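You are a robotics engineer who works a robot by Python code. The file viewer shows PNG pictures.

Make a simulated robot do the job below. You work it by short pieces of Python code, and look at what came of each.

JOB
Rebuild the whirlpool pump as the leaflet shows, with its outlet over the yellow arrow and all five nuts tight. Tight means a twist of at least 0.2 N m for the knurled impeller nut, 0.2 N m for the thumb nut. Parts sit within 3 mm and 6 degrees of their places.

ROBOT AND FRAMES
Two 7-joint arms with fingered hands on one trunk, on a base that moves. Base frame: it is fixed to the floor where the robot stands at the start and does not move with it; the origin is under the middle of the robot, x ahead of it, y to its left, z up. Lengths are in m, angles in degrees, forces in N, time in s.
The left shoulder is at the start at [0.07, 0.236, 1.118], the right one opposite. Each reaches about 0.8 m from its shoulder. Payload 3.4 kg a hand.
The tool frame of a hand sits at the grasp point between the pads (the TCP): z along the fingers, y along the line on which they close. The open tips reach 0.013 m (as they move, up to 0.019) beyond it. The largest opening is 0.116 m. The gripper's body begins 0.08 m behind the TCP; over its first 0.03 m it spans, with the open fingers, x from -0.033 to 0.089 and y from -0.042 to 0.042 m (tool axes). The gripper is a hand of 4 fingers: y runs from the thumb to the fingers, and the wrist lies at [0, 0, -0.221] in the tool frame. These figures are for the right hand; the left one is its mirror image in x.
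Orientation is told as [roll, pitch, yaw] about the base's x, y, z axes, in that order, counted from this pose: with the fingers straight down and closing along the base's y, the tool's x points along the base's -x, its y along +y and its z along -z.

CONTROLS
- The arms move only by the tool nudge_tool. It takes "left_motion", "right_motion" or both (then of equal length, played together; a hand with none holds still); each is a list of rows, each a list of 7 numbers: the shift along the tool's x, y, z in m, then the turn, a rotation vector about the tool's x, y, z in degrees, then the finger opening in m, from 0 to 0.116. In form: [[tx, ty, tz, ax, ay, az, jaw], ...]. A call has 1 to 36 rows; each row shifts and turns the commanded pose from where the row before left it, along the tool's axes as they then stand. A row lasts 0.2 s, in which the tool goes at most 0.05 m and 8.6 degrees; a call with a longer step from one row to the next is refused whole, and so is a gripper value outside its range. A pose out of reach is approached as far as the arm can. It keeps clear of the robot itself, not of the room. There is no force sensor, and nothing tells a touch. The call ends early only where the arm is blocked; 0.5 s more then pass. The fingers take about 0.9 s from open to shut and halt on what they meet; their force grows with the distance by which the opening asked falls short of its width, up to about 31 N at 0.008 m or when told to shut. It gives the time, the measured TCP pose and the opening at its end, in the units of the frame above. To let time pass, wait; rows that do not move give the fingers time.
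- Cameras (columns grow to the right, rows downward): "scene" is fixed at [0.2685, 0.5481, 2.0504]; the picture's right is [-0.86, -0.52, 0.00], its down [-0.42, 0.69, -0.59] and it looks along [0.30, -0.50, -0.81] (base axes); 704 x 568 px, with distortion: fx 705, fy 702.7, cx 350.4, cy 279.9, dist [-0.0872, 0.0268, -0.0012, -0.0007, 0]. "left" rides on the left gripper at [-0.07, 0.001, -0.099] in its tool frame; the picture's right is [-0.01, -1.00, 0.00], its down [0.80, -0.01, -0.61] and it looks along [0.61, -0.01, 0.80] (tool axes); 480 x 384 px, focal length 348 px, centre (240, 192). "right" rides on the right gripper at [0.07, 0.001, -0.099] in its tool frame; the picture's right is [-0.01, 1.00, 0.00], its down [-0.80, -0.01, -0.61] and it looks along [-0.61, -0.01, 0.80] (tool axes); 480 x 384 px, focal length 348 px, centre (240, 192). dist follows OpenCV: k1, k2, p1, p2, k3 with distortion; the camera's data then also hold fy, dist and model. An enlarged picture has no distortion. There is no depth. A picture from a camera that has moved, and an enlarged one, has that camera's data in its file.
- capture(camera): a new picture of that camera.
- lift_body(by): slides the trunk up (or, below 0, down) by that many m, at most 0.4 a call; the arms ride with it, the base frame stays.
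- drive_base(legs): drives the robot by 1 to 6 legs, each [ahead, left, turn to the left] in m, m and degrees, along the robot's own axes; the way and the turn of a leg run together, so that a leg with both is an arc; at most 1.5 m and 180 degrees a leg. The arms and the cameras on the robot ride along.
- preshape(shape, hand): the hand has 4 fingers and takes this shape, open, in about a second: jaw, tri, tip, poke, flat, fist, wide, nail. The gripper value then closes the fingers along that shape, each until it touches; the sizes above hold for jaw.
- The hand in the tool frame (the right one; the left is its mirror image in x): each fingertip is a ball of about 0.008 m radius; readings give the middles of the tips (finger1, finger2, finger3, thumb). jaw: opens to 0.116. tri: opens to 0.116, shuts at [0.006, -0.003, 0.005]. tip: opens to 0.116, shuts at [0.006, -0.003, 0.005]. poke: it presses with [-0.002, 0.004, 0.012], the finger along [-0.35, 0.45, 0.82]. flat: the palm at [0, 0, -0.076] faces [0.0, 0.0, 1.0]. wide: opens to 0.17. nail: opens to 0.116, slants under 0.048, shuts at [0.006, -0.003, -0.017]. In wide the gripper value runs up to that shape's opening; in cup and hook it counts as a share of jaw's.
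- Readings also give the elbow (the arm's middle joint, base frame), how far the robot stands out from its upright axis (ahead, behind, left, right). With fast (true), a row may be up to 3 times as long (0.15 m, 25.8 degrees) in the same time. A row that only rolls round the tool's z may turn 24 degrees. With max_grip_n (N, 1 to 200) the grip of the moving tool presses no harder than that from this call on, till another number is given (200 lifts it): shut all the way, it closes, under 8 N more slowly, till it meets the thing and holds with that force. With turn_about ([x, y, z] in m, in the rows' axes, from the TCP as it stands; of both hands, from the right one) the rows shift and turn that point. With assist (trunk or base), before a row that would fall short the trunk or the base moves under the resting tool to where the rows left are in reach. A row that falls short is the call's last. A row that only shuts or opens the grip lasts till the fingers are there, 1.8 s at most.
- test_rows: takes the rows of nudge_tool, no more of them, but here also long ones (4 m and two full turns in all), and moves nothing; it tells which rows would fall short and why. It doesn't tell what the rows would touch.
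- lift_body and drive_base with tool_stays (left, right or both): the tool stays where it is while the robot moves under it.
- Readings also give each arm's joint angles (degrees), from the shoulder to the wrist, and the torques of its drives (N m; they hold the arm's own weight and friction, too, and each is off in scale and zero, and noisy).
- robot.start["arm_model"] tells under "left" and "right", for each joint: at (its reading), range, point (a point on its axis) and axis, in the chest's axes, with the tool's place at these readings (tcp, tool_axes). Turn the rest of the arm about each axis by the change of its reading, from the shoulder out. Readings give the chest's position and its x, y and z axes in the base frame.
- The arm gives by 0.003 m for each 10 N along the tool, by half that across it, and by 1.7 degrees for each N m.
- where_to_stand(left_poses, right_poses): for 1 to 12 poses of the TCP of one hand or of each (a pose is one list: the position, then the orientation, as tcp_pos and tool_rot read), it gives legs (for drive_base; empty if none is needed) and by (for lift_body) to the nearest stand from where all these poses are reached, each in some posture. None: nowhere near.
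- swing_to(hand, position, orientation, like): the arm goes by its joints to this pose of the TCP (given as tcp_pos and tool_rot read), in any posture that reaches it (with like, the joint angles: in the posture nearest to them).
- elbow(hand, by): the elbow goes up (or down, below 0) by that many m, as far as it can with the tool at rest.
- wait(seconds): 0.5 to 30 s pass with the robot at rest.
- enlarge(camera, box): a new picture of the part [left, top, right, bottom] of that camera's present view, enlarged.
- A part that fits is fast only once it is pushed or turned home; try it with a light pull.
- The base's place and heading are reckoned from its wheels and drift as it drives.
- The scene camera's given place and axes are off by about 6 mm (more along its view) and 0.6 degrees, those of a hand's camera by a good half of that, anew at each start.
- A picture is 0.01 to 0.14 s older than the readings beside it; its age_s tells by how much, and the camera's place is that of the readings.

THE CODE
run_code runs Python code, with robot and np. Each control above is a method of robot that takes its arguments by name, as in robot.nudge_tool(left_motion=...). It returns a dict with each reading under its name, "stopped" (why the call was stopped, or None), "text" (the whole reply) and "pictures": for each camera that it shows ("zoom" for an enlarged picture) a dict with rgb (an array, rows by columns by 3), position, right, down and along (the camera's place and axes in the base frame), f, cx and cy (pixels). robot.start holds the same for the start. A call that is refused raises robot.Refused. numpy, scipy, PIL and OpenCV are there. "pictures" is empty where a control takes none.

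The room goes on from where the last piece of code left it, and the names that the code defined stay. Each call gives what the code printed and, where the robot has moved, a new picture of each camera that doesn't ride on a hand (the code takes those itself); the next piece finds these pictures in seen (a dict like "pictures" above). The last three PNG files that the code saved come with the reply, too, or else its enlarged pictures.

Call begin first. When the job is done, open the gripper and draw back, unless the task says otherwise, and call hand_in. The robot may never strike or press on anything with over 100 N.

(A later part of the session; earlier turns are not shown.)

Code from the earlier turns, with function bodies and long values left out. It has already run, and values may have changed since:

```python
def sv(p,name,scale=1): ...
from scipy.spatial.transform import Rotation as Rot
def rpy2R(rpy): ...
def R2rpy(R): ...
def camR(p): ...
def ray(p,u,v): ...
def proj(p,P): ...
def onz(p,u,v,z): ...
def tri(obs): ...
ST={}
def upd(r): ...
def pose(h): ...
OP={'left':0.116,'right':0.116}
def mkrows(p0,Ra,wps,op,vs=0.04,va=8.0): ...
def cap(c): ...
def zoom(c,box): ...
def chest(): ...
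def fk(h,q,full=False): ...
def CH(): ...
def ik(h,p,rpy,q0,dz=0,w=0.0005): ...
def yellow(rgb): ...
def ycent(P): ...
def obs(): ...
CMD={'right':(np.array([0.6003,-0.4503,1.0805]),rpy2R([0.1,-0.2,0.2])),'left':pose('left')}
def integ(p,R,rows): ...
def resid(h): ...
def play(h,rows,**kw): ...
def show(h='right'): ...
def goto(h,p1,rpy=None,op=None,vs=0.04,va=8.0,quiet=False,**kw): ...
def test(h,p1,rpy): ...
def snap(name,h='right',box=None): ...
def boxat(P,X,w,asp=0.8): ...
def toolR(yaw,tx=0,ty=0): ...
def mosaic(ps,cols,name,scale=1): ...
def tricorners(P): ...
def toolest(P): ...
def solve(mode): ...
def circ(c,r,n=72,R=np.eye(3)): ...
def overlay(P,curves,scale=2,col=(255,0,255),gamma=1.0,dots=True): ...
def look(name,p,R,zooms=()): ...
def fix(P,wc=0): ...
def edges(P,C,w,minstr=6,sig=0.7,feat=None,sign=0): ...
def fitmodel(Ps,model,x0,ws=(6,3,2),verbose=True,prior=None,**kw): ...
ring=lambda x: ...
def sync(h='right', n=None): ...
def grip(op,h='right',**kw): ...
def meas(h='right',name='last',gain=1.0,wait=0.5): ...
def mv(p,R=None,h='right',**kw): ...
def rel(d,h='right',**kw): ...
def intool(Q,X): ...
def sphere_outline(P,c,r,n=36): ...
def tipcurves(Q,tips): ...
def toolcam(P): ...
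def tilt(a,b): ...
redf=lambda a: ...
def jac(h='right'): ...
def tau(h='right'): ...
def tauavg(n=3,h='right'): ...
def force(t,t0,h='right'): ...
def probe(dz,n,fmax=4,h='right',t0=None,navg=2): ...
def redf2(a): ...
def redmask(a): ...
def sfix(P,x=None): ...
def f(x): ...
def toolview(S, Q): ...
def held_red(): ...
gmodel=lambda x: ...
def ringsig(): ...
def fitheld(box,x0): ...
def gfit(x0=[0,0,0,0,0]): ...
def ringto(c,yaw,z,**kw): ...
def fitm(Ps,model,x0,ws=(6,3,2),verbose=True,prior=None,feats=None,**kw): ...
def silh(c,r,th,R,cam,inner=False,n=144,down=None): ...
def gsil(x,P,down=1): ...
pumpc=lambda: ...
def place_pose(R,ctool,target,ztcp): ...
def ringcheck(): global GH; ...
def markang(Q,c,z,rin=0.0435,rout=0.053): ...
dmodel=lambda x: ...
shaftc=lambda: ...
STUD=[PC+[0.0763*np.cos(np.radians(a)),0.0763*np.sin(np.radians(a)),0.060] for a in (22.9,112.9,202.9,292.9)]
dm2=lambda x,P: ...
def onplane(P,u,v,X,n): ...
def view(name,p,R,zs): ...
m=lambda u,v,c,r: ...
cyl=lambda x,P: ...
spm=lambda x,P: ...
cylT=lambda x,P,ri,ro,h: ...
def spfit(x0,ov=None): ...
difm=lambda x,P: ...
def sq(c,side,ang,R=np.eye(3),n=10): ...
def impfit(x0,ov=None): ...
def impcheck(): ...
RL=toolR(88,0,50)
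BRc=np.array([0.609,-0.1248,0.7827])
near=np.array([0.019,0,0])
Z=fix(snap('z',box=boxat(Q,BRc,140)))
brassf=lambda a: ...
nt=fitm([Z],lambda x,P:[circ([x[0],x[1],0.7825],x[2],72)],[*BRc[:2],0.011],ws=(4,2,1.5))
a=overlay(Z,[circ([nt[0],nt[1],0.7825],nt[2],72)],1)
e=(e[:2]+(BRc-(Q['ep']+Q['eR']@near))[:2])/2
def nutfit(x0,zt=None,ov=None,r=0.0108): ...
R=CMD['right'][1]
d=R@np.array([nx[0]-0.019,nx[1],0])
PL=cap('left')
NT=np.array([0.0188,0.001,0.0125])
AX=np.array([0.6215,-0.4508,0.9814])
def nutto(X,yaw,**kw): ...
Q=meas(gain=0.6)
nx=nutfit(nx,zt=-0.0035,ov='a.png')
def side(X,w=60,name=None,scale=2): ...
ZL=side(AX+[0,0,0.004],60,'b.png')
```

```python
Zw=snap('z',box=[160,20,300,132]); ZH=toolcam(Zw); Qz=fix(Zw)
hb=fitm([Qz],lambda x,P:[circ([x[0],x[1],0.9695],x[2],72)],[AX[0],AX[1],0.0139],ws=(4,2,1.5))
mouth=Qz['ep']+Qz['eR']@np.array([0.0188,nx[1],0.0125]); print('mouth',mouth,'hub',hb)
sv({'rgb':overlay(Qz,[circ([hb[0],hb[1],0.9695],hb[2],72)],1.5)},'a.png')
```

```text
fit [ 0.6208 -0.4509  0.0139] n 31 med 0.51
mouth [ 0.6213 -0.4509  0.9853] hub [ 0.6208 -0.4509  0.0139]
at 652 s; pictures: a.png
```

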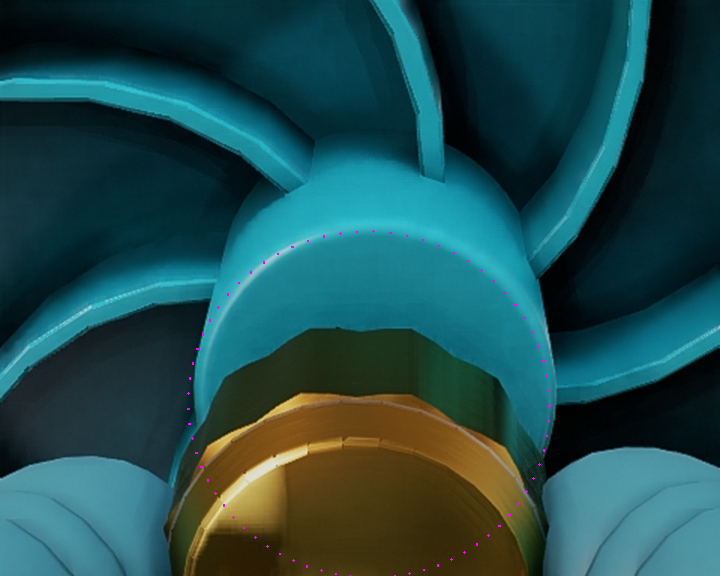

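```python
NT=np.array([0.0188,0.0007,0.0125])
def turnrows(deg,dz,op,c,step=8.0):
    n=max(1,int(np.ceil(abs(deg)/step))); a=deg/n; Rz=Rot.from_rotvec([0,0,np.radians(a)]).as_matrix(); c=np.array([c[0],c[1],0.])
    t=c-Rz@c+[0,0,dz/n]; return [[float(t[0]),float(t[1]),float(t[2]),0.,0.,float(a),op]]*n
def turn(deg,dz=0,c=None,step=8.0,h='right',**kw):
    # deg>0 is clockwise seen from above; dz>0 is down
    return play(h,turnrows(deg,dz,OP[h],NT if c is None else c,step),**kw)
rel([0.0005,-0.0005,0],quiet=True)
turn(-66); show(); Q=meas(gain=0.3)
ZL=side(AX+[0,0,0.004],60,'a.png',1.5)
T0=tauavg(4); probe(0.001,9,fmax=2.5,t0=T0,navg=3); ZL=side(AX+[0,0,0.004],60,'b.png',1.5); nx=nutfit(nx,zt=-0.0035,ov='c.png')
```

```text
right cmd [ 0.6111 -0.4654  0.9946] [  -0.1    0.4 -115.6] res [-0.6 -1.6  3.7] [-0.1  0.3 -0.5] op 0.0144 q [92.1, 76.2, -79.8, 76.2, -92.5, 102.2, -162.3] tau [9.45, -0.37, 5.68, 0.26, 0.04, 0.03, 0.06]
  actual [ 0.6107 -0.4673  0.998 ] [  -0.38   -0.03 -116.12] off [ 1.3 -2.2  3.5] [-0.3   0.12 -0.44]
z_nom 0.9971 dev [-2.4 -0.1  0.4] F [-0.1 -0.2  0.7] fz 0.6 t7 0.01 op 0.0152
z_nom 0.9961 dev [-1.6  1.3  0.6] F [ 0.1 -0.1  0.2] fz 0.2 t7 0.01 op 0.0152
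z_nom 0.9951 dev [-1.6  1.3  1.6] F [ 0.1 -0.1  0.2] fz 0.2 t7 -0.01 op 0.0152
z_nom 0.9941 dev [-1.6 -0.4  1. ] F [0.  0.  0.6] fz 0.6 t7 -0.00 op 0.0152
z_nom 0.9931 dev [-0.2  0.1  0.5] F [-0.  -0.   0.4] fz 0.3 t7 0.01 op 0.0152
z_nom 0.9921 dev [0.6 0.4 0.6] F [ 0.5 -0.2  0.8] fz 1.0 t7 -0.01 op 0.0152
z_nom 0.9911 dev [0.6 0.4 1.6] F [ 0.7 -0.1  0.7] fz 1.0 t7 -0.01 op 0.0152
z_nom 0.9901 dev [0.  0.6 2.6] F [ 1.3 -0.9  2.4] fz 3.0 t7 -0.00 op 0.0152
nut top in tool [18.34  0.49 -3.5 ] r 10.86 op 0.0152
at 670 s; pictures: scene, a.png, b.png, c.png
```

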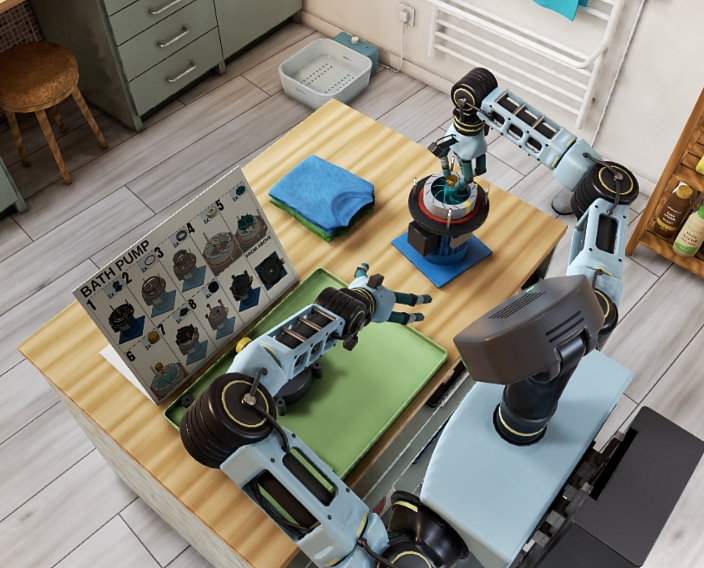

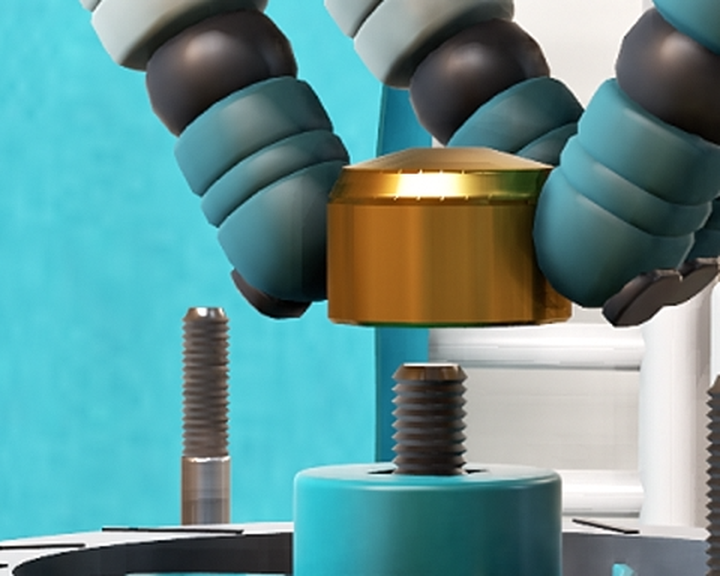

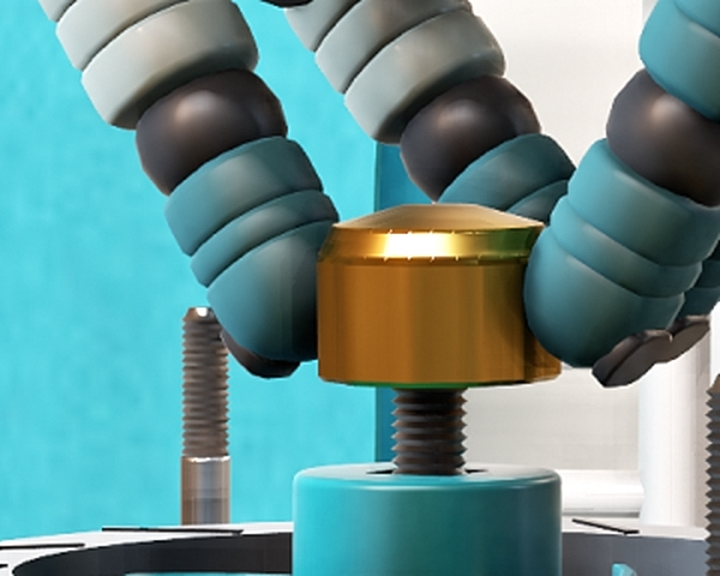

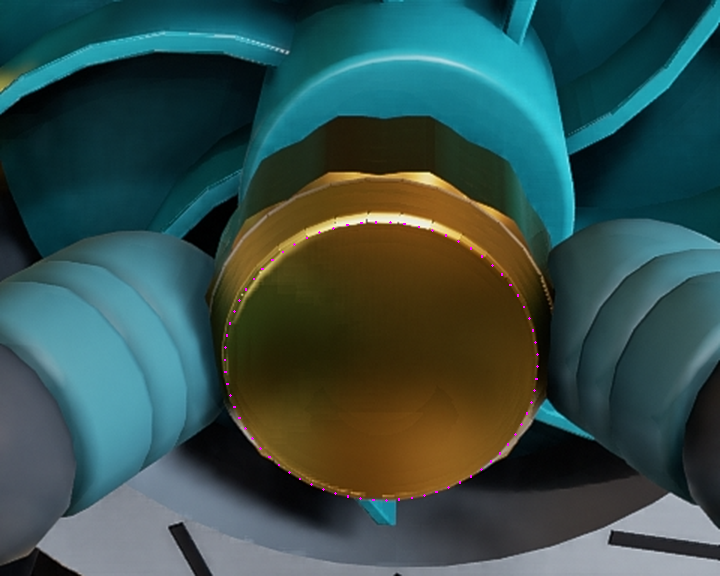

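```python
rel([0.0014,-0.0004,0],quiet=True); print(force(tauavg(4),T0))
def sidenut(name=None):
    ZL=side(AX+[0,0,0.004],60,name,1.5); return ZL
a=sidenut()['rgb'][::-1,::-1]
probe(0.001,4,fmax=3,t0=T0,navg=3); b=sidenut()['rgb'][::-1,::-1]
mosaic([a,b],2,'a.png',1.5); nx=nutfit(nx,zt=-0.0035,ov='c.png')
```

```text
(array([ 0.1388, -0.1429,  0.0594]), np.float64(0.1178071715330666))
z_nom 0.9891 dev [-0.8 -0.1  1. ] F [ 0.2 -0.1 -0. ] fz 0.1 t7 0.00 op 0.0151
z_nom 0.9881 dev [-0.1  0.1  0.9] F [ 0.1 -1.3  0.5] fz 0.5 t7 -0.01 op 0.0151
z_nom 0.9871 dev [-0.4  0.4  0.1] F [ 0.2 -2.3  0.1] fz 0.1 t7 -0.02 op 0.015
z_nom 0.9861 dev [-0.4  0.3  1. ] F [-0.1 -2.3  0.8] fz 0.6 t7 -0.03 op 0.015
nut top in tool [18.52  0.69 -3.5 ] r 10.63 op 0.015
at 678 s; pictures: scene, a.png, c.png
```

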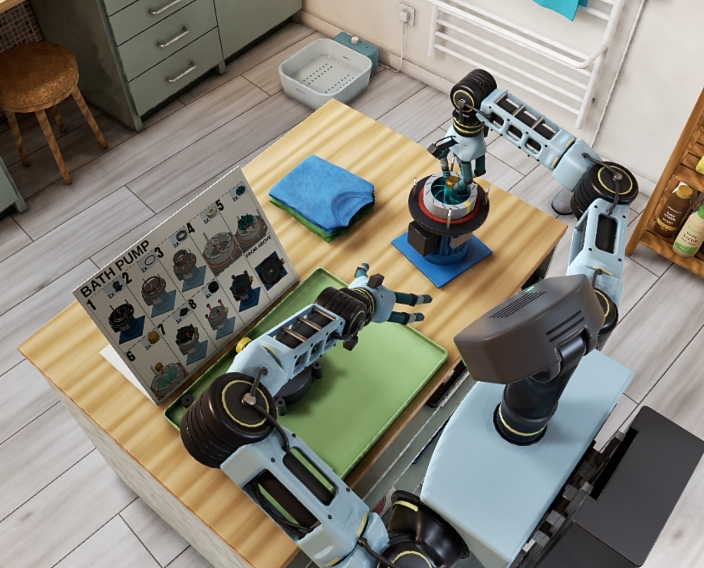

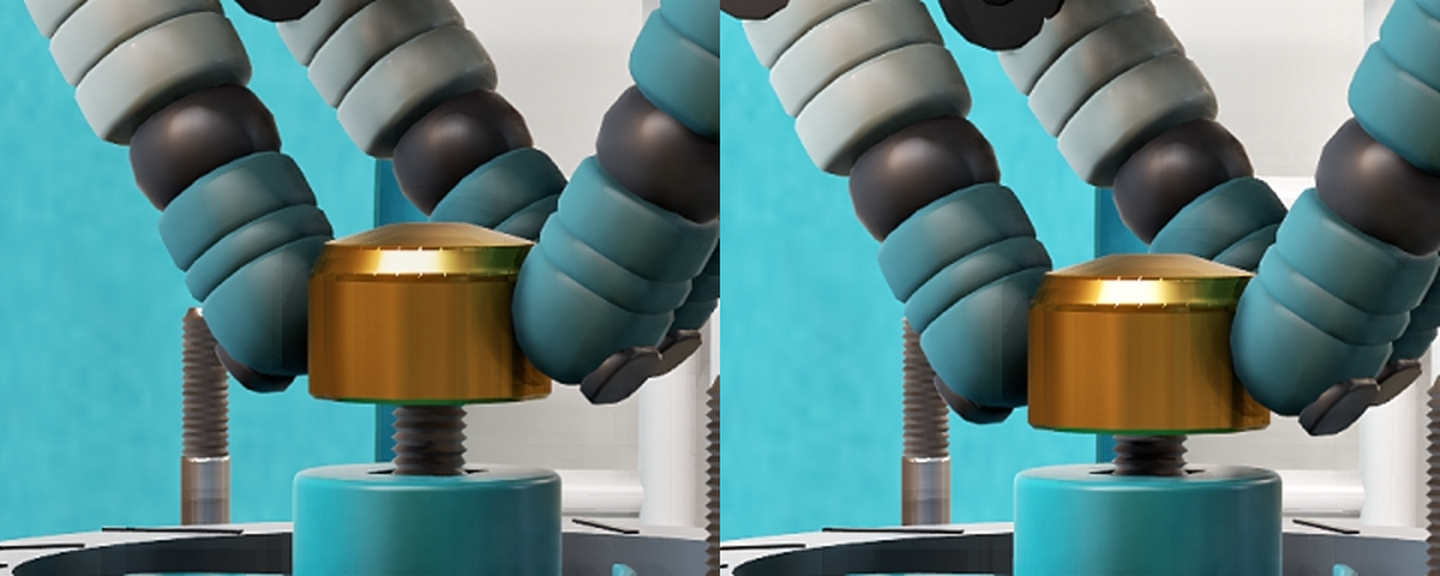

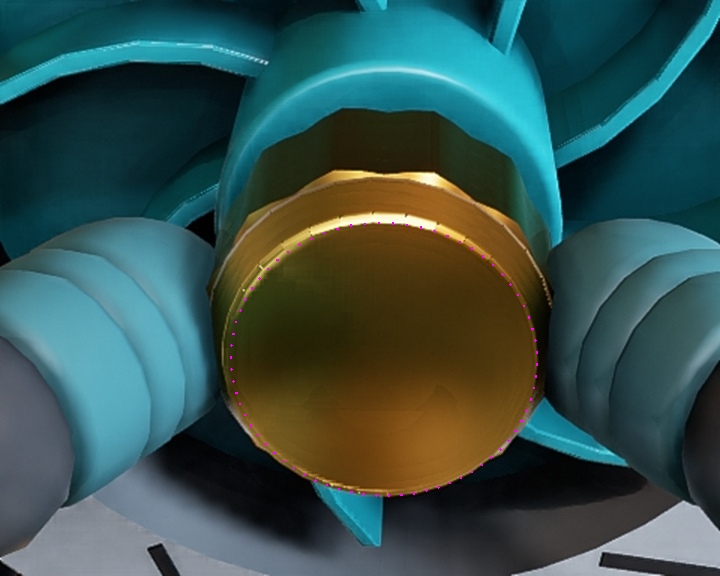

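```python
rel([0,-0.0006,0],quiet=True); print(force(tauavg(4),T0))
probe(0.001,7,fmax=3,t0=T0,navg=3); sidenut('a.png'); show()
```

```text
(array([ 2.2697, -1.0467,  2.9687]), np.float64(4.009889004396576))
z_nom 0.9851 dev [-0.9  0.9  1.9] F [ 1.8 -0.8  3.5] fz 4.3 t7 -0.07 op 0.0149
right cmd [ 0.6125 -0.4664  0.9816] [  -0.1    0.4 -115.6] res [ 0.4 -1.3  5.4] [-0.2  0.4 -0.7] op 0.0149 q [90.6, 76.2, -80.2, 76.0, -92.3, 100.3, -162.3] tau [7.81, -0.3, 4.32, 0.21, 0.11, 0.35, -0.05]
at 681 s; pictures: scene, a.png
```

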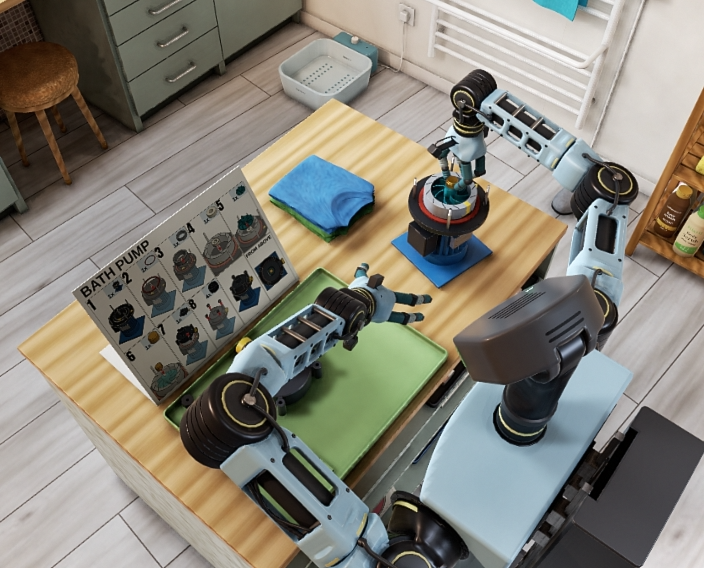

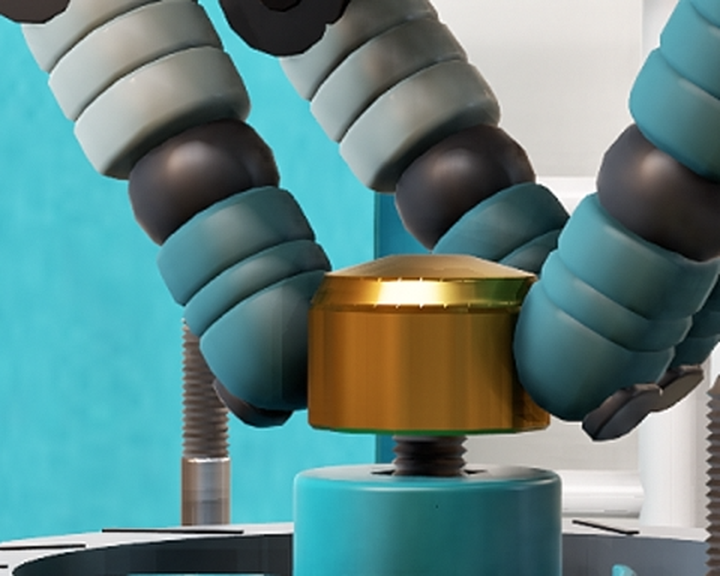

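```python
def status(tag='',n=3):
    t=tauavg(n); F,fz=force(t,T0); d,a=resid('right'); Ft=CMD['right'][1].T@F
    print(tag,'yaw %.0f q7 %.0f'%(R2rpy(CMD['right'][1])[2],ST['right_joint angles'][6]),'t7 %.3f'%t[6],'tnut %.3f'%(t[6]+NT[0]*Ft[1]),'F',F.round(1),'res',d.round(1),'lag %.1f'%a[2],'op',ST['right_opening'])
    return t[6],F
ims=[]
for i in range(8):
    turn(40,0.00014); t7,F=status(i)
    if i%2==1: ims.append(side(AX+[0,0,0.0],60)['rgb'][::-1,::-1])
    if abs(t7)>0.2 or np.abs(F).max()>12: break
mosaic(ims,2,'a.png',1.5)
```

```text
0 yaw -156 q7 -120 t7 0.053 tnut 0.036 F [-0.3  0.9  1.3] res [-0.8 -1.   5.6] lag -0.3 op 0.0149
1 yaw 164 q7 -78 t7 0.017 tnut 0.010 F [-1.9  0.9  3.2] res [ 0.1 -1.1  5.9] lag -0.4 op 0.0147
2 yaw 124 q7 -36 t7 0.027 tnut 0.038 F [-2.8  3.   2.7] res [-1.6 -0.9  5.5] lag -0.3 op 0.0149
3 yaw 84 q7 4 t7 0.010 tnut 0.039 F [-1.2  3.  -0.1] res [ 0.5 -1.   5.2] lag -0.0 op 0.0143
4 yaw 44 q7 42 t7 -0.003 tnut 0.038 F [0.  3.1 1.7] res [ 0.2 -0.1  5.1] lag -0.3 op 0.0143
5 yaw 4 q7 80 t7 -0.007 tnut 0.040 F [ 1.5  2.6 -0.9] res [ 1.1 -1.   5.8] lag -0.4 op 0.0142
6 yaw -36 q7 117 t7 -0.003 tnut 0.045 F [ 0.7  2.7 -0.5] res [ 0.2 -2.   4.7] lag -0.5 op 0.0142
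7 yaw -76 q7 156 t7 0.027 tnut 0.047 F [ 0.7  1.7 -0.6] res [-0.3 -1.5  5.8] lag -0.2 op 0.0143
at 702 s; pictures: scene, a.png
```

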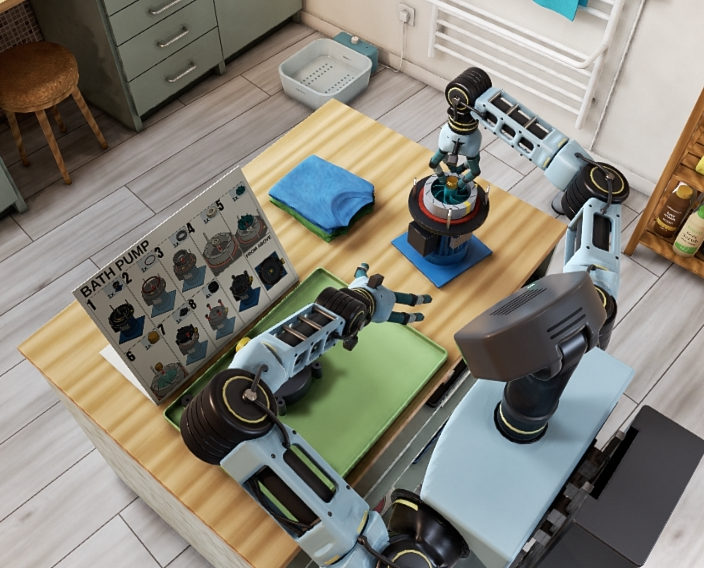

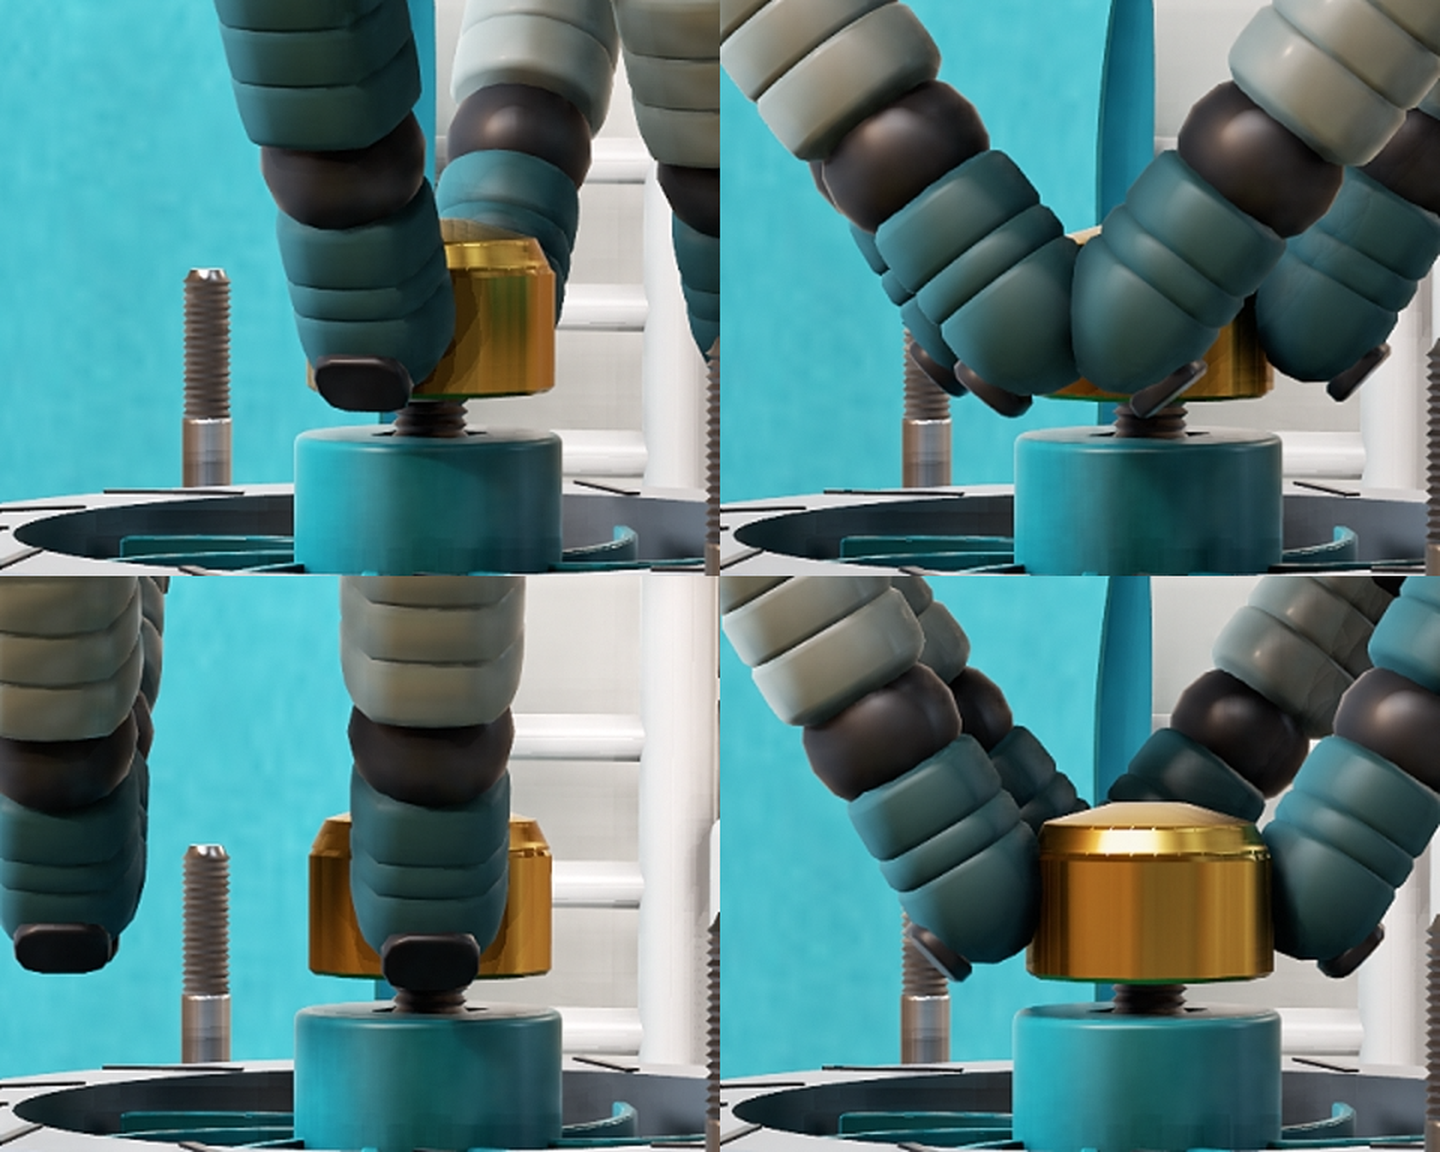

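```python
def q7(): return ST['right_joint angles'][6]
def regrip(opn=0.035,force_n=12,back=None,up=0.0):
    OP['right']=opn; play('right',[[0,0,0,0,0,0,opn]])
    b=(q7()+162) if back is None else back
    turn(-b,-up,step=8.4)
    OP['right']=0.0; play('right',[[0,0,0,0,0,0,0.0]],max_grip_n=force_n)
def stroke(pitch=0.00125,chunk=40,tmax=0.15,total=320):
    done=0
    while done<total-1:
        turn(chunk,pitch*chunk/360); done+=chunk; t7,F=status(done,n=2)
        if t7>tmax or np.abs(F).max()>14 or q7()>163: return t7>tmax or np.abs(F).max()>14
    return False
rel([0,0.0006,0],quiet=True); ims=[]
for k in range(2):
    regrip(); nx=nutfit(nx,zt=-0.0035,ov='b.png')
    hit=stroke(); ims.append(side(AX,60)['rgb'][::-1,::-1])
    if hit: break
mosaic(ims,2,'a.png',1.5)
```

```text
nut top in tool [18.29  1.05 -3.5 ] r 10.97 op 0.0164
40 yaw -157 q7 -119 t7 0.060 tnut 0.030 F [ 0.1  1.8 -0.1] res [ 1.1 -2.5  4.5] lag -0.3 op 0.0129
80 yaw 163 q7 -76 t7 0.010 tnut -0.002 F [-1.4  1.1 -1.5] res [-0.4 -2.5  6.1] lag -0.1 op 0.0126
120 yaw 123 q7 -34 t7 -0.010 tnut 0.011 F [-2.8  2.4 -0.8] res [ 1.3 -0.8  4.9] lag -0.5 op 0.0124
160 yaw 83 q7 6 t7 -0.010 tnut 0.012 F [-1.1  0.5 -1.7] res [ 2.5 -2.4  6.1] lag -0.3 op 0.012
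200 yaw 43 q7 44 t7 0.005 tnut 0.056 F [-1.3  2.5 -3.8] res [ 1.5 -2.4  5.8] lag -0.7 op 0.0121
240 yaw 3 q7 81 t7 -0.010 tnut 0.014 F [-1.8  1.2 -4. ] res [ 2.2 -1.2  6.2] lag -0.2 op 0.0123
280 yaw -37 q7 119 t7 0.020 tnut 0.016 F [-0.4  0.1 -3.7] res [ 1.7 -1.5  5.7] lag -0.1 op 0.0125
320 yaw -77 q7 158 t7 0.050 tnut 0.079 F [ 0.9  3.  -5.1] res [ 0.2 -1.6  5.3] lag -0.4 op 0.0127
nut top in tool [17.85  0.92 -3.5 ] r 10.88 op 0.0134
40 yaw -157 q7 -118 t7 0.100 tnut 0.035 F [-1.   3.3 -3.5] res [ 0.9 -1.5  5.8] lag -0.5 op 0.014
80 yaw 163 q7 -76 t7 0.025 tnut 0.025 F [ 3.1 -1.   0.6] res [ 0.6 -2.3  5.3] lag -0.1 op 0.014
120 yaw 123 q7 -34 t7 0.000 tnut 0.010 F [-0.3 -0.5  0.4] res [ 1.2 -2.   6.1] lag -0.4 op 0.0136
160 yaw 83 q7 5 t7 0.020 tnut 0.039 F [-1.  -0.  -2.8] res [ 0.7 -2.5  5. ] lag -0.1 op 0.0135
200 yaw 43 q7 44 t7 -0.020 tnut 0.021 F [-2.   1.1 -3.7] res [ 0.2 -0.7  6.9] lag -0.6 op 0.0134
240 yaw 3 q7 81 t7 0.045 tnut 0.072 F [-3.5  1.3 -3.4] res [-0.3 -0.5  6.5] lag -0.1 op 0.0134
280 yaw -37 q7 118 t7 0.060 tnut 0.074 F [-2.7  3.1 -3.8] res [-0.5 -0.3  6.2] lag -0.1 op 0.0135
320 yaw -77 q7 158 t7 0.025 tnut 0.039 F [ 0.3  1.9 -3.5] res [ 1.  -1.1  5.3] lag 0.1 op 0.0139
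at 761 s; pictures: scene, b.png, a.png
```

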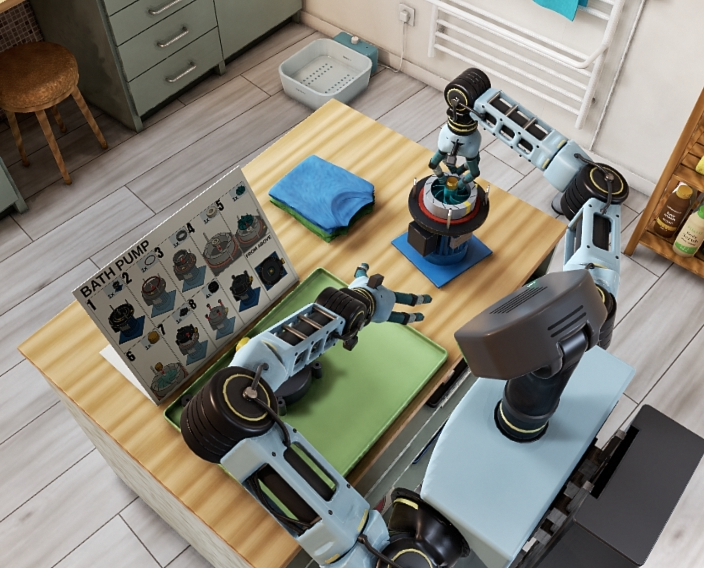

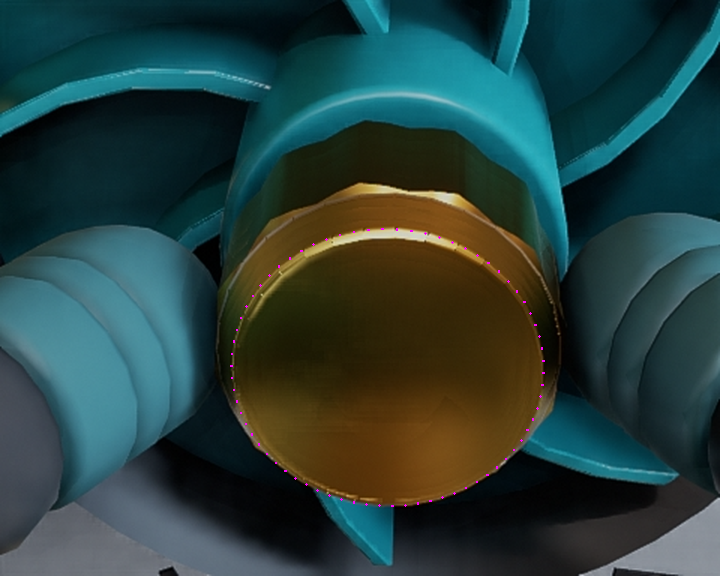

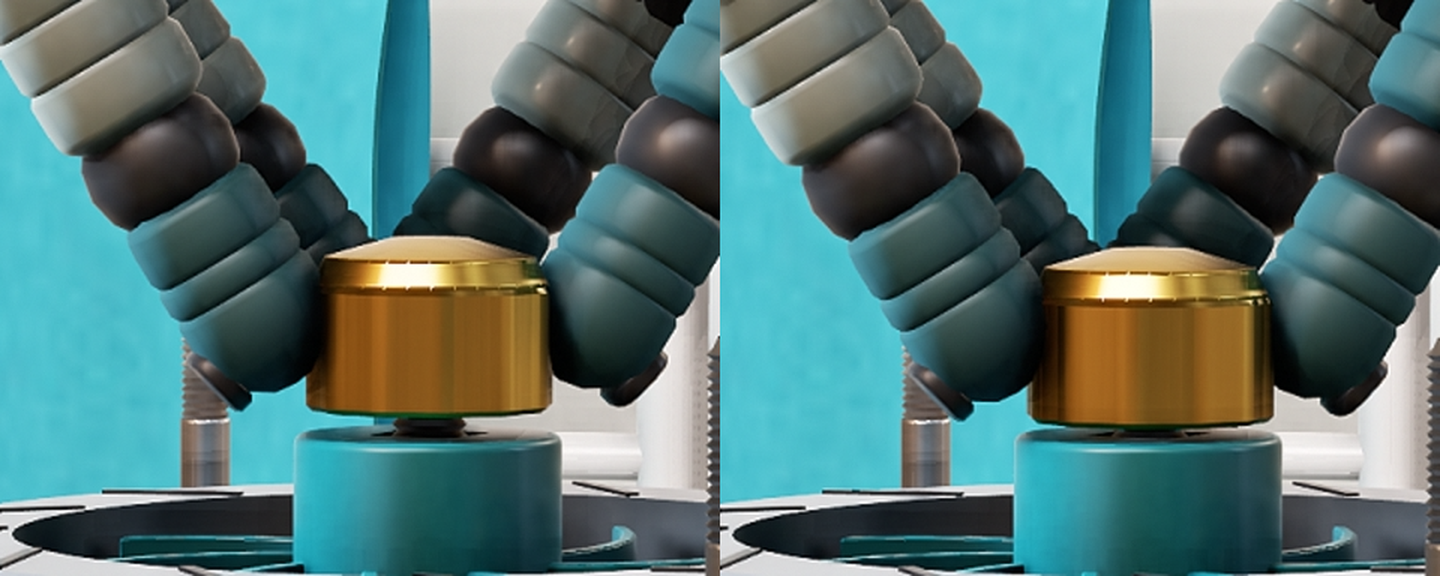

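```python
ims=[]
regrip(force_n=22,up=-0.0015); nx=nutfit(nx,zt=-0.0035,ov='b.png')
hit=stroke(chunk=32); ims.append(side(AX,60)['rgb'][::-1,::-1])
if not hit:
    regrip(force_n=22); hit=stroke(chunk=16); ims.append(side(AX,60)['rgb'][::-1,::-1])
mosaic(ims,2,'a.png',1.5)
```

```text
nut top in tool [18.69  0.69 -3.5 ] r 10.93 op 0.0164
32 yaw -149 q7 -127 t7 0.070 tnut 0.029 F [-0.9  2.  -3.1] res [ 0.  -1.6  8.4] lag -0.2 op 0.0153
64 yaw 179 q7 -92 t7 0.110 tnut 0.036 F [-1.3  4.  -3.3] res [-0.3 -1.6  9. ] lag -0.4 op 0.0153
96 yaw 147 q7 -58 t7 0.075 tnut 0.039 F [-2.8  4.2 -3.3] res [ 0.3 -2.8  8.2] lag -0.7 op 0.0154
128 yaw 115 q7 -26 t7 0.050 tnut 0.031 F [-0.4  3.4 -3.4] res [ 0.4 -0.8  7.4] lag -0.5 op 0.0154
160 yaw 83 q7 6 t7 0.000 tnut 0.014 F [-0.2  4.5 -3.8] res [ 0.9 -0.5  8.9] lag -0.8 op 0.0152
192 yaw 51 q7 37 t7 -0.005 tnut 0.040 F [ 0.4  4.3 -4.3] res [ 0.4 -2.6  9.5] lag -0.6 op 0.0138
224 yaw 19 q7 67 t7 0.015 tnut 0.071 F [ 0.4  3.3 -3.6] res [ 0.1 -3.1  8.6] lag -0.5 op 0.0138
256 yaw -13 q7 96 t7 0.005 tnut 0.072 F [ 0.5  3.6 -4.2] res [ 0.4 -1.9  9.1] lag -0.9 op 0.0137
288 yaw -45 q7 127 t7 -0.015 tnut 0.052 F [ 2.5  2.6 -3.7] res [ 0.4 -3.   9.2] lag -0.6 op 0.0137
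320 yaw -77 q7 158 t7 -0.020 tnut 0.019 F [ 1.7  1.9 -3.3] res [ 0.1 -1.4  9.5] lag -0.4 op 0.0137
16 yaw -133 q7 -144 t7 0.005 tnut 0.033 F [ 2.8  0.8 -5.1] res [ 1.  -2.   9.4] lag -0.2 op 0.0163
32 yaw -149 q7 -127 t7 -0.020 tnut 0.013 F [ 1.1 -1.3 -2.9] res [-1.4 -2.1  9.4] lag -0.3 op 0.0164
48 yaw -165 q7 -110 t7 -0.005 tnut 0.020 F [-0.1 -1.4 -4.6] res [-0.5 -2.6 10.6] lag -0.7 op 0.0163
64 yaw 179 q7 -92 t7 0.020 tnut 0.037 F [ 0.7 -0.9 -5. ] res [-0.4 -1.   9.8] lag -0.7 op 0.0164
80 yaw 163 q7 -76 t7 0.000 tnut 0.002 F [ 0.6 -0.3 -3.2] res [ 0.5 -1.5  9.2] lag -0.4 op 0.0164
96 yaw 147 q7 -59 t7 0.010 tnut 0.026 F [-1.3 -0.1 -4.7] res [ 0.6 -2.1 10. ] lag -0.5 op 0.0163
112 yaw 131 q7 -43 t7 0.040 tnut 0.016 F [-0.5  2.6 -5.1] res [-0.1 -3.1 10.7] lag -0.1 op 0.0153
128 yaw 115 q7 -26 t7 0.005 tnut 0.021 F [-1.9  2.2 -6.3] res [ 1.  -1.6  9.7] lag -0.4 op 0.0155
144 yaw 99 q7 -10 t7 0.065 tnut 0.057 F [-0.   2.9 -6.1] res [-0.1 -1.   9.4] lag -0.3 op 0.0155
160 yaw 83 q7 6 t7 0.060 tnut 0.096 F [-1.5  3.3 -6.8] res [ 0.5 -0.7  9.4] lag -0.6 op 0.0154
176 yaw 67 q7 21 t7 0.105 tnut 0.173 F [-2.4  3.7 -6.8] res [ 1.4  0.3 10.4] lag -0.2 op 0.0152
192 yaw 51 q7 36 t7 0.185 tnut 0.232 F [-0.1  3.9 -6. ] res [ 0.2 -1.5  9.7] lag -0.2 op 0.0153
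at 821 s; pictures: scene, b.png, a.png
```

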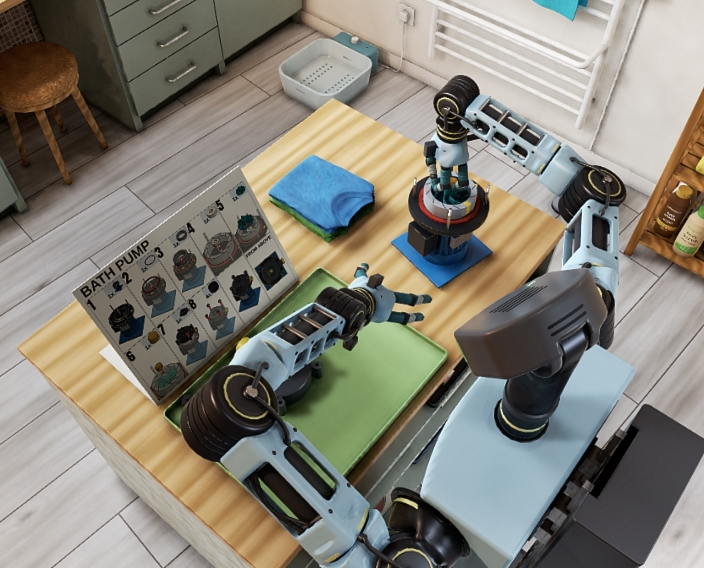

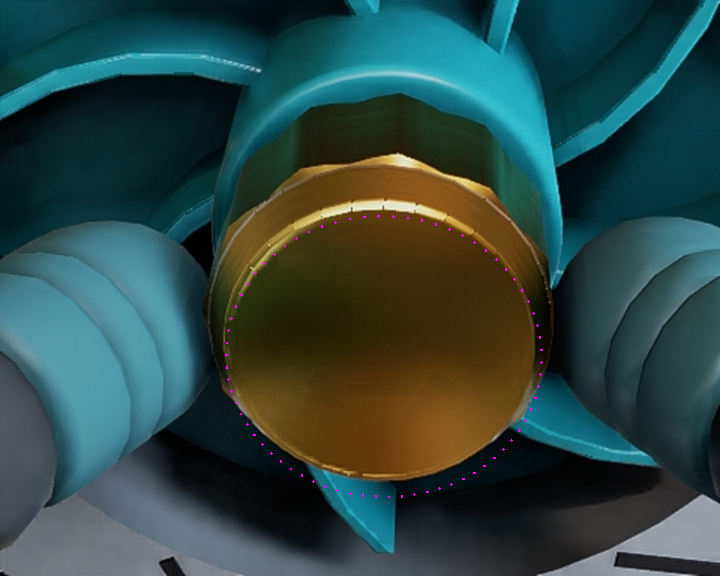

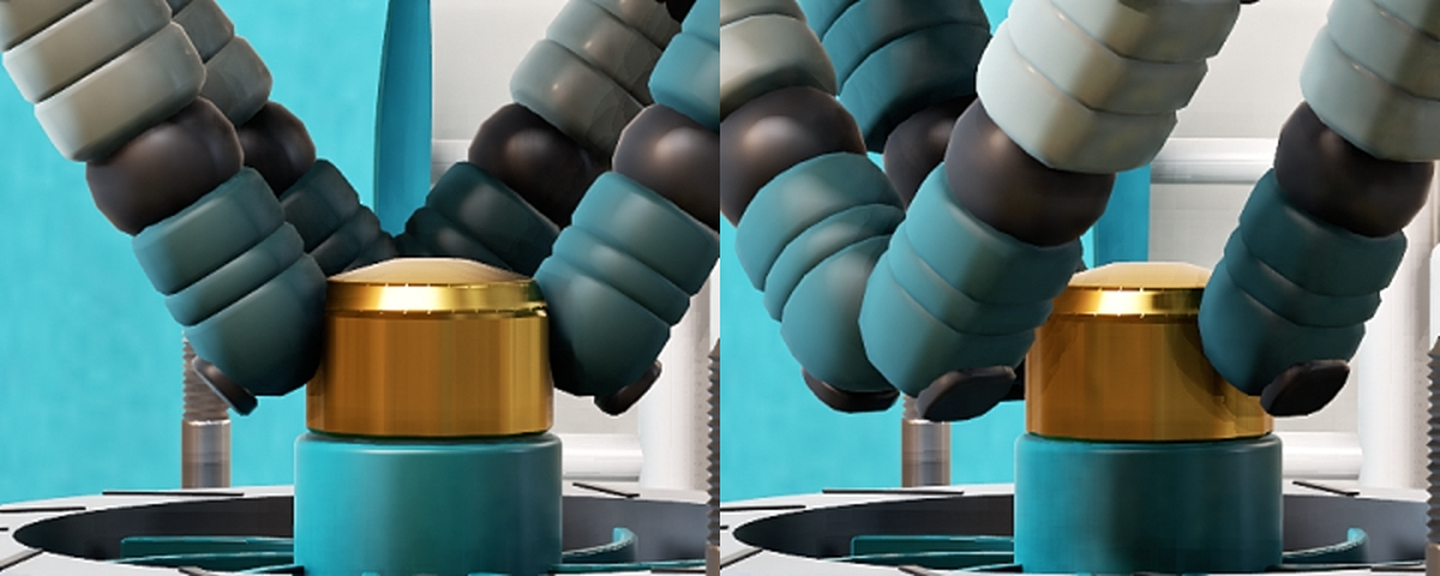

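```python
def unload_regrip(opn,back,down,force_n):
    OP['right']=opn; play('right',[[0,0,0,0,0,0,opn]])
    turn(-back,0,step=8.4); rel([0,0,-down],quiet=True)
    t=tauavg(6)
    OP['right']=0.0; play('right',[[0,0,0,0,0,0,0.0]],max_grip_n=force_n); return t
T0=unload_regrip(0.035,60,0.0025,31); print('free t7',T0[6]); Q=meas(gain=1); status('grip',4)
ims=[zoom('right',[150,40,310,168])]
for i in range(8):
    turn(8,0); t7,F=status(8*(i+1),n=5)
    if i%2==1: ims.append(zoom('right',[150,40,310,168]))
    if t7+NT[0]*(CMD['right'][1].T@F)[1]>0.42: break
ims.append(zoom('right',[150,40,310,168])); mosaic(ims,3,'a.png',1); side(AX,60,'b.png',1.5)
```

```text
free t7 -0.0016666666666666672
  actual [ 0.6156 -0.4339  0.9829] [  0.12  -0.39 110.24] off [ 0.3 -2.6 10.3] [-0.05  0.28 -0.48]
grip yaw 111 q7 -22 t7 -0.010 tnut 0.002 F [-0.3 -1.  -1.4] res [ 0.4 -2.  11.8] lag -0.5 op 0.0144
8 yaw 103 q7 -14 t7 0.096 tnut 0.094 F [-0.   0.6 -3. ] res [ 0.1 -1.7 10.1] lag -0.2 op 0.0141
16 yaw 95 q7 -6 t7 0.226 tnut 0.201 F [ 1.6 -2.4 -4.4] res [ 0.4 -1.8 11.2] lag -0.1 op 0.014
24 yaw 87 q7 1 t7 0.266 tnut 0.247 F [ 1.  -0.3 -3.3] res [ 0.2 -2.1 11.4] lag -0.0 op 0.0141
32 yaw 79 q7 9 t7 0.330 tnut 0.304 F [ 1.5  0.3 -2.9] res [ 0.  -2.8 10.8] lag -0.0 op 0.0141
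40 yaw 71 q7 17 t7 0.332 tnut 0.326 F [ 0.2 -0.5 -2.7] res [-0.3 -1.7 10.2] lag -0.1 op 0.0141
48 yaw 63 q7 24 t7 0.376 tnut 0.368 F [ 1.1  1.3 -2.9] res [-0.6 -1.8 10.2] lag 0.3 op 0.0142
56 yaw 55 q7 32 t7 0.150 tnut 0.154 F [-2.7 -3.5 -3. ] res [-1.2 -4.1  9.6] lag -0.4 op 0.0142
64 yaw 47 q7 40 t7 0.062 tnut 0.120 F [-9.1 -5.2 -3.2] res [-3.2 -3.7 10.1] lag -0.7 op 0.0145
at 855 s; pictures: scene, a.png, b.png
```

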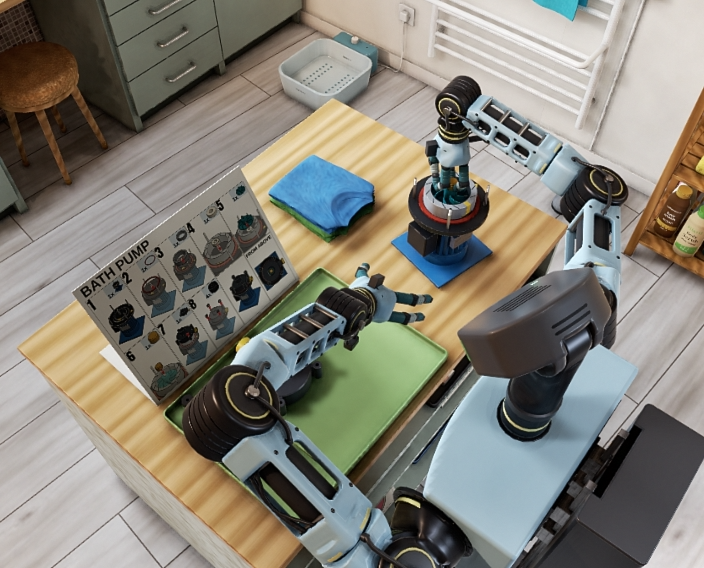

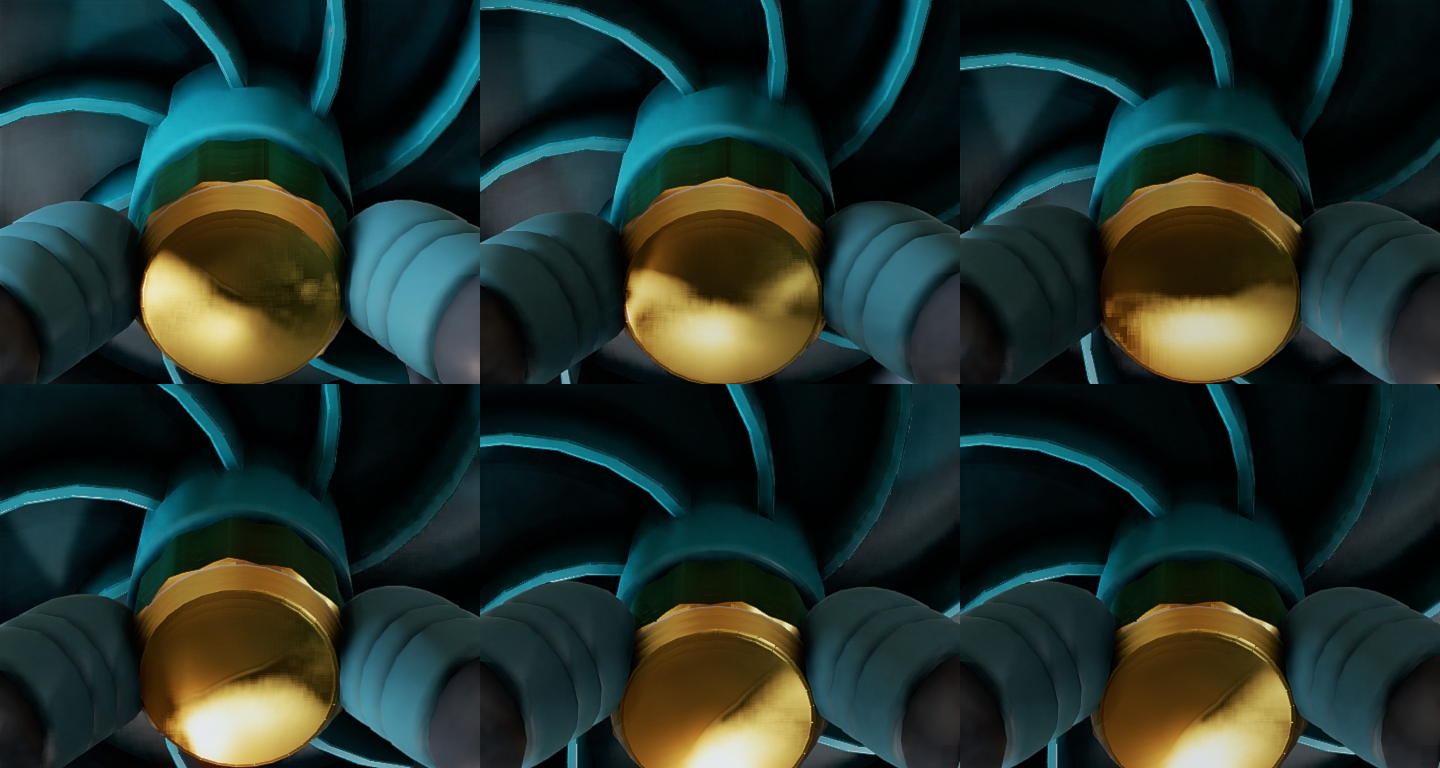

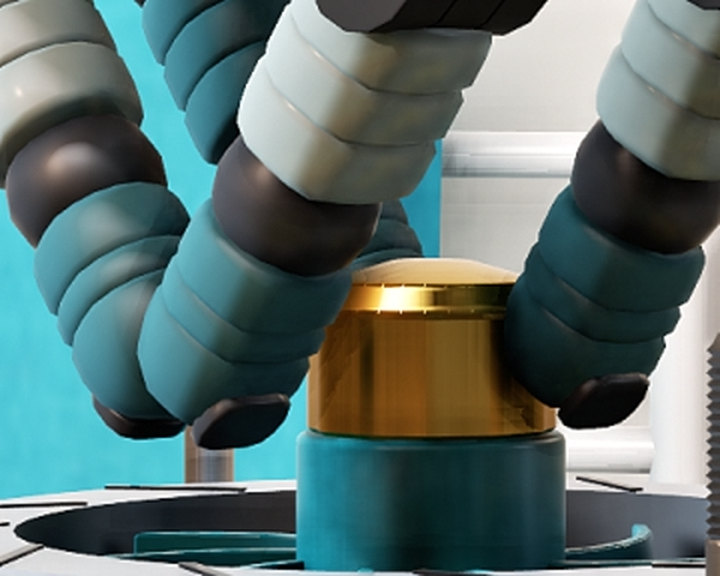

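```python
grip(0.04); rel([0,0,0.06],vs=0.015); grip(0.08); Q=meas()
SZ=sfix(snap('sp2','scene',[390,150,510,246])); sv({'rgb':overlay(SZ,[circ(s_,0.003,12) for s_ in STUD],2)},'a.png')
side(AX+[0,0,-0.01],110,'b.png',2)
```

```text
op 0.0406 tips [[0.0195, 0.0297, 0.0043], [-0.0193, 0.0267, 0.0047], [-0.0188, -0.0283, 0.0039], [0.019, -0.0279, 0.0042]]
right cmd [ 0.6346 -0.4359  1.0327] [ 0.2 -0.3 46.7] res [-0.8 -1.1 10.5] [-0.4 -0.  -0.5] op 0.0406 q [81.1, 68.5, -57.1, 75.0, -100.3, 112.6, 39.1] tau [10.87, 1.47, 5.1, 0.99, 0.01, 0.04, 0.04]
op 0.0788 tips [[0.0186, 0.0478, 0.0032], [-0.0184, 0.0481, 0.0047], [-0.0198, -0.0472, 0.0046], [0.0191, -0.0479, 0.0047]]
  actual [ 0.6341 -0.437   1.0429] [-0.02  0.04 46.21] off [-0.5 -1.1 10.2] [-0.42  0.04 -0.51]
at 860 s; pictures: scene, a.png, b.png
```

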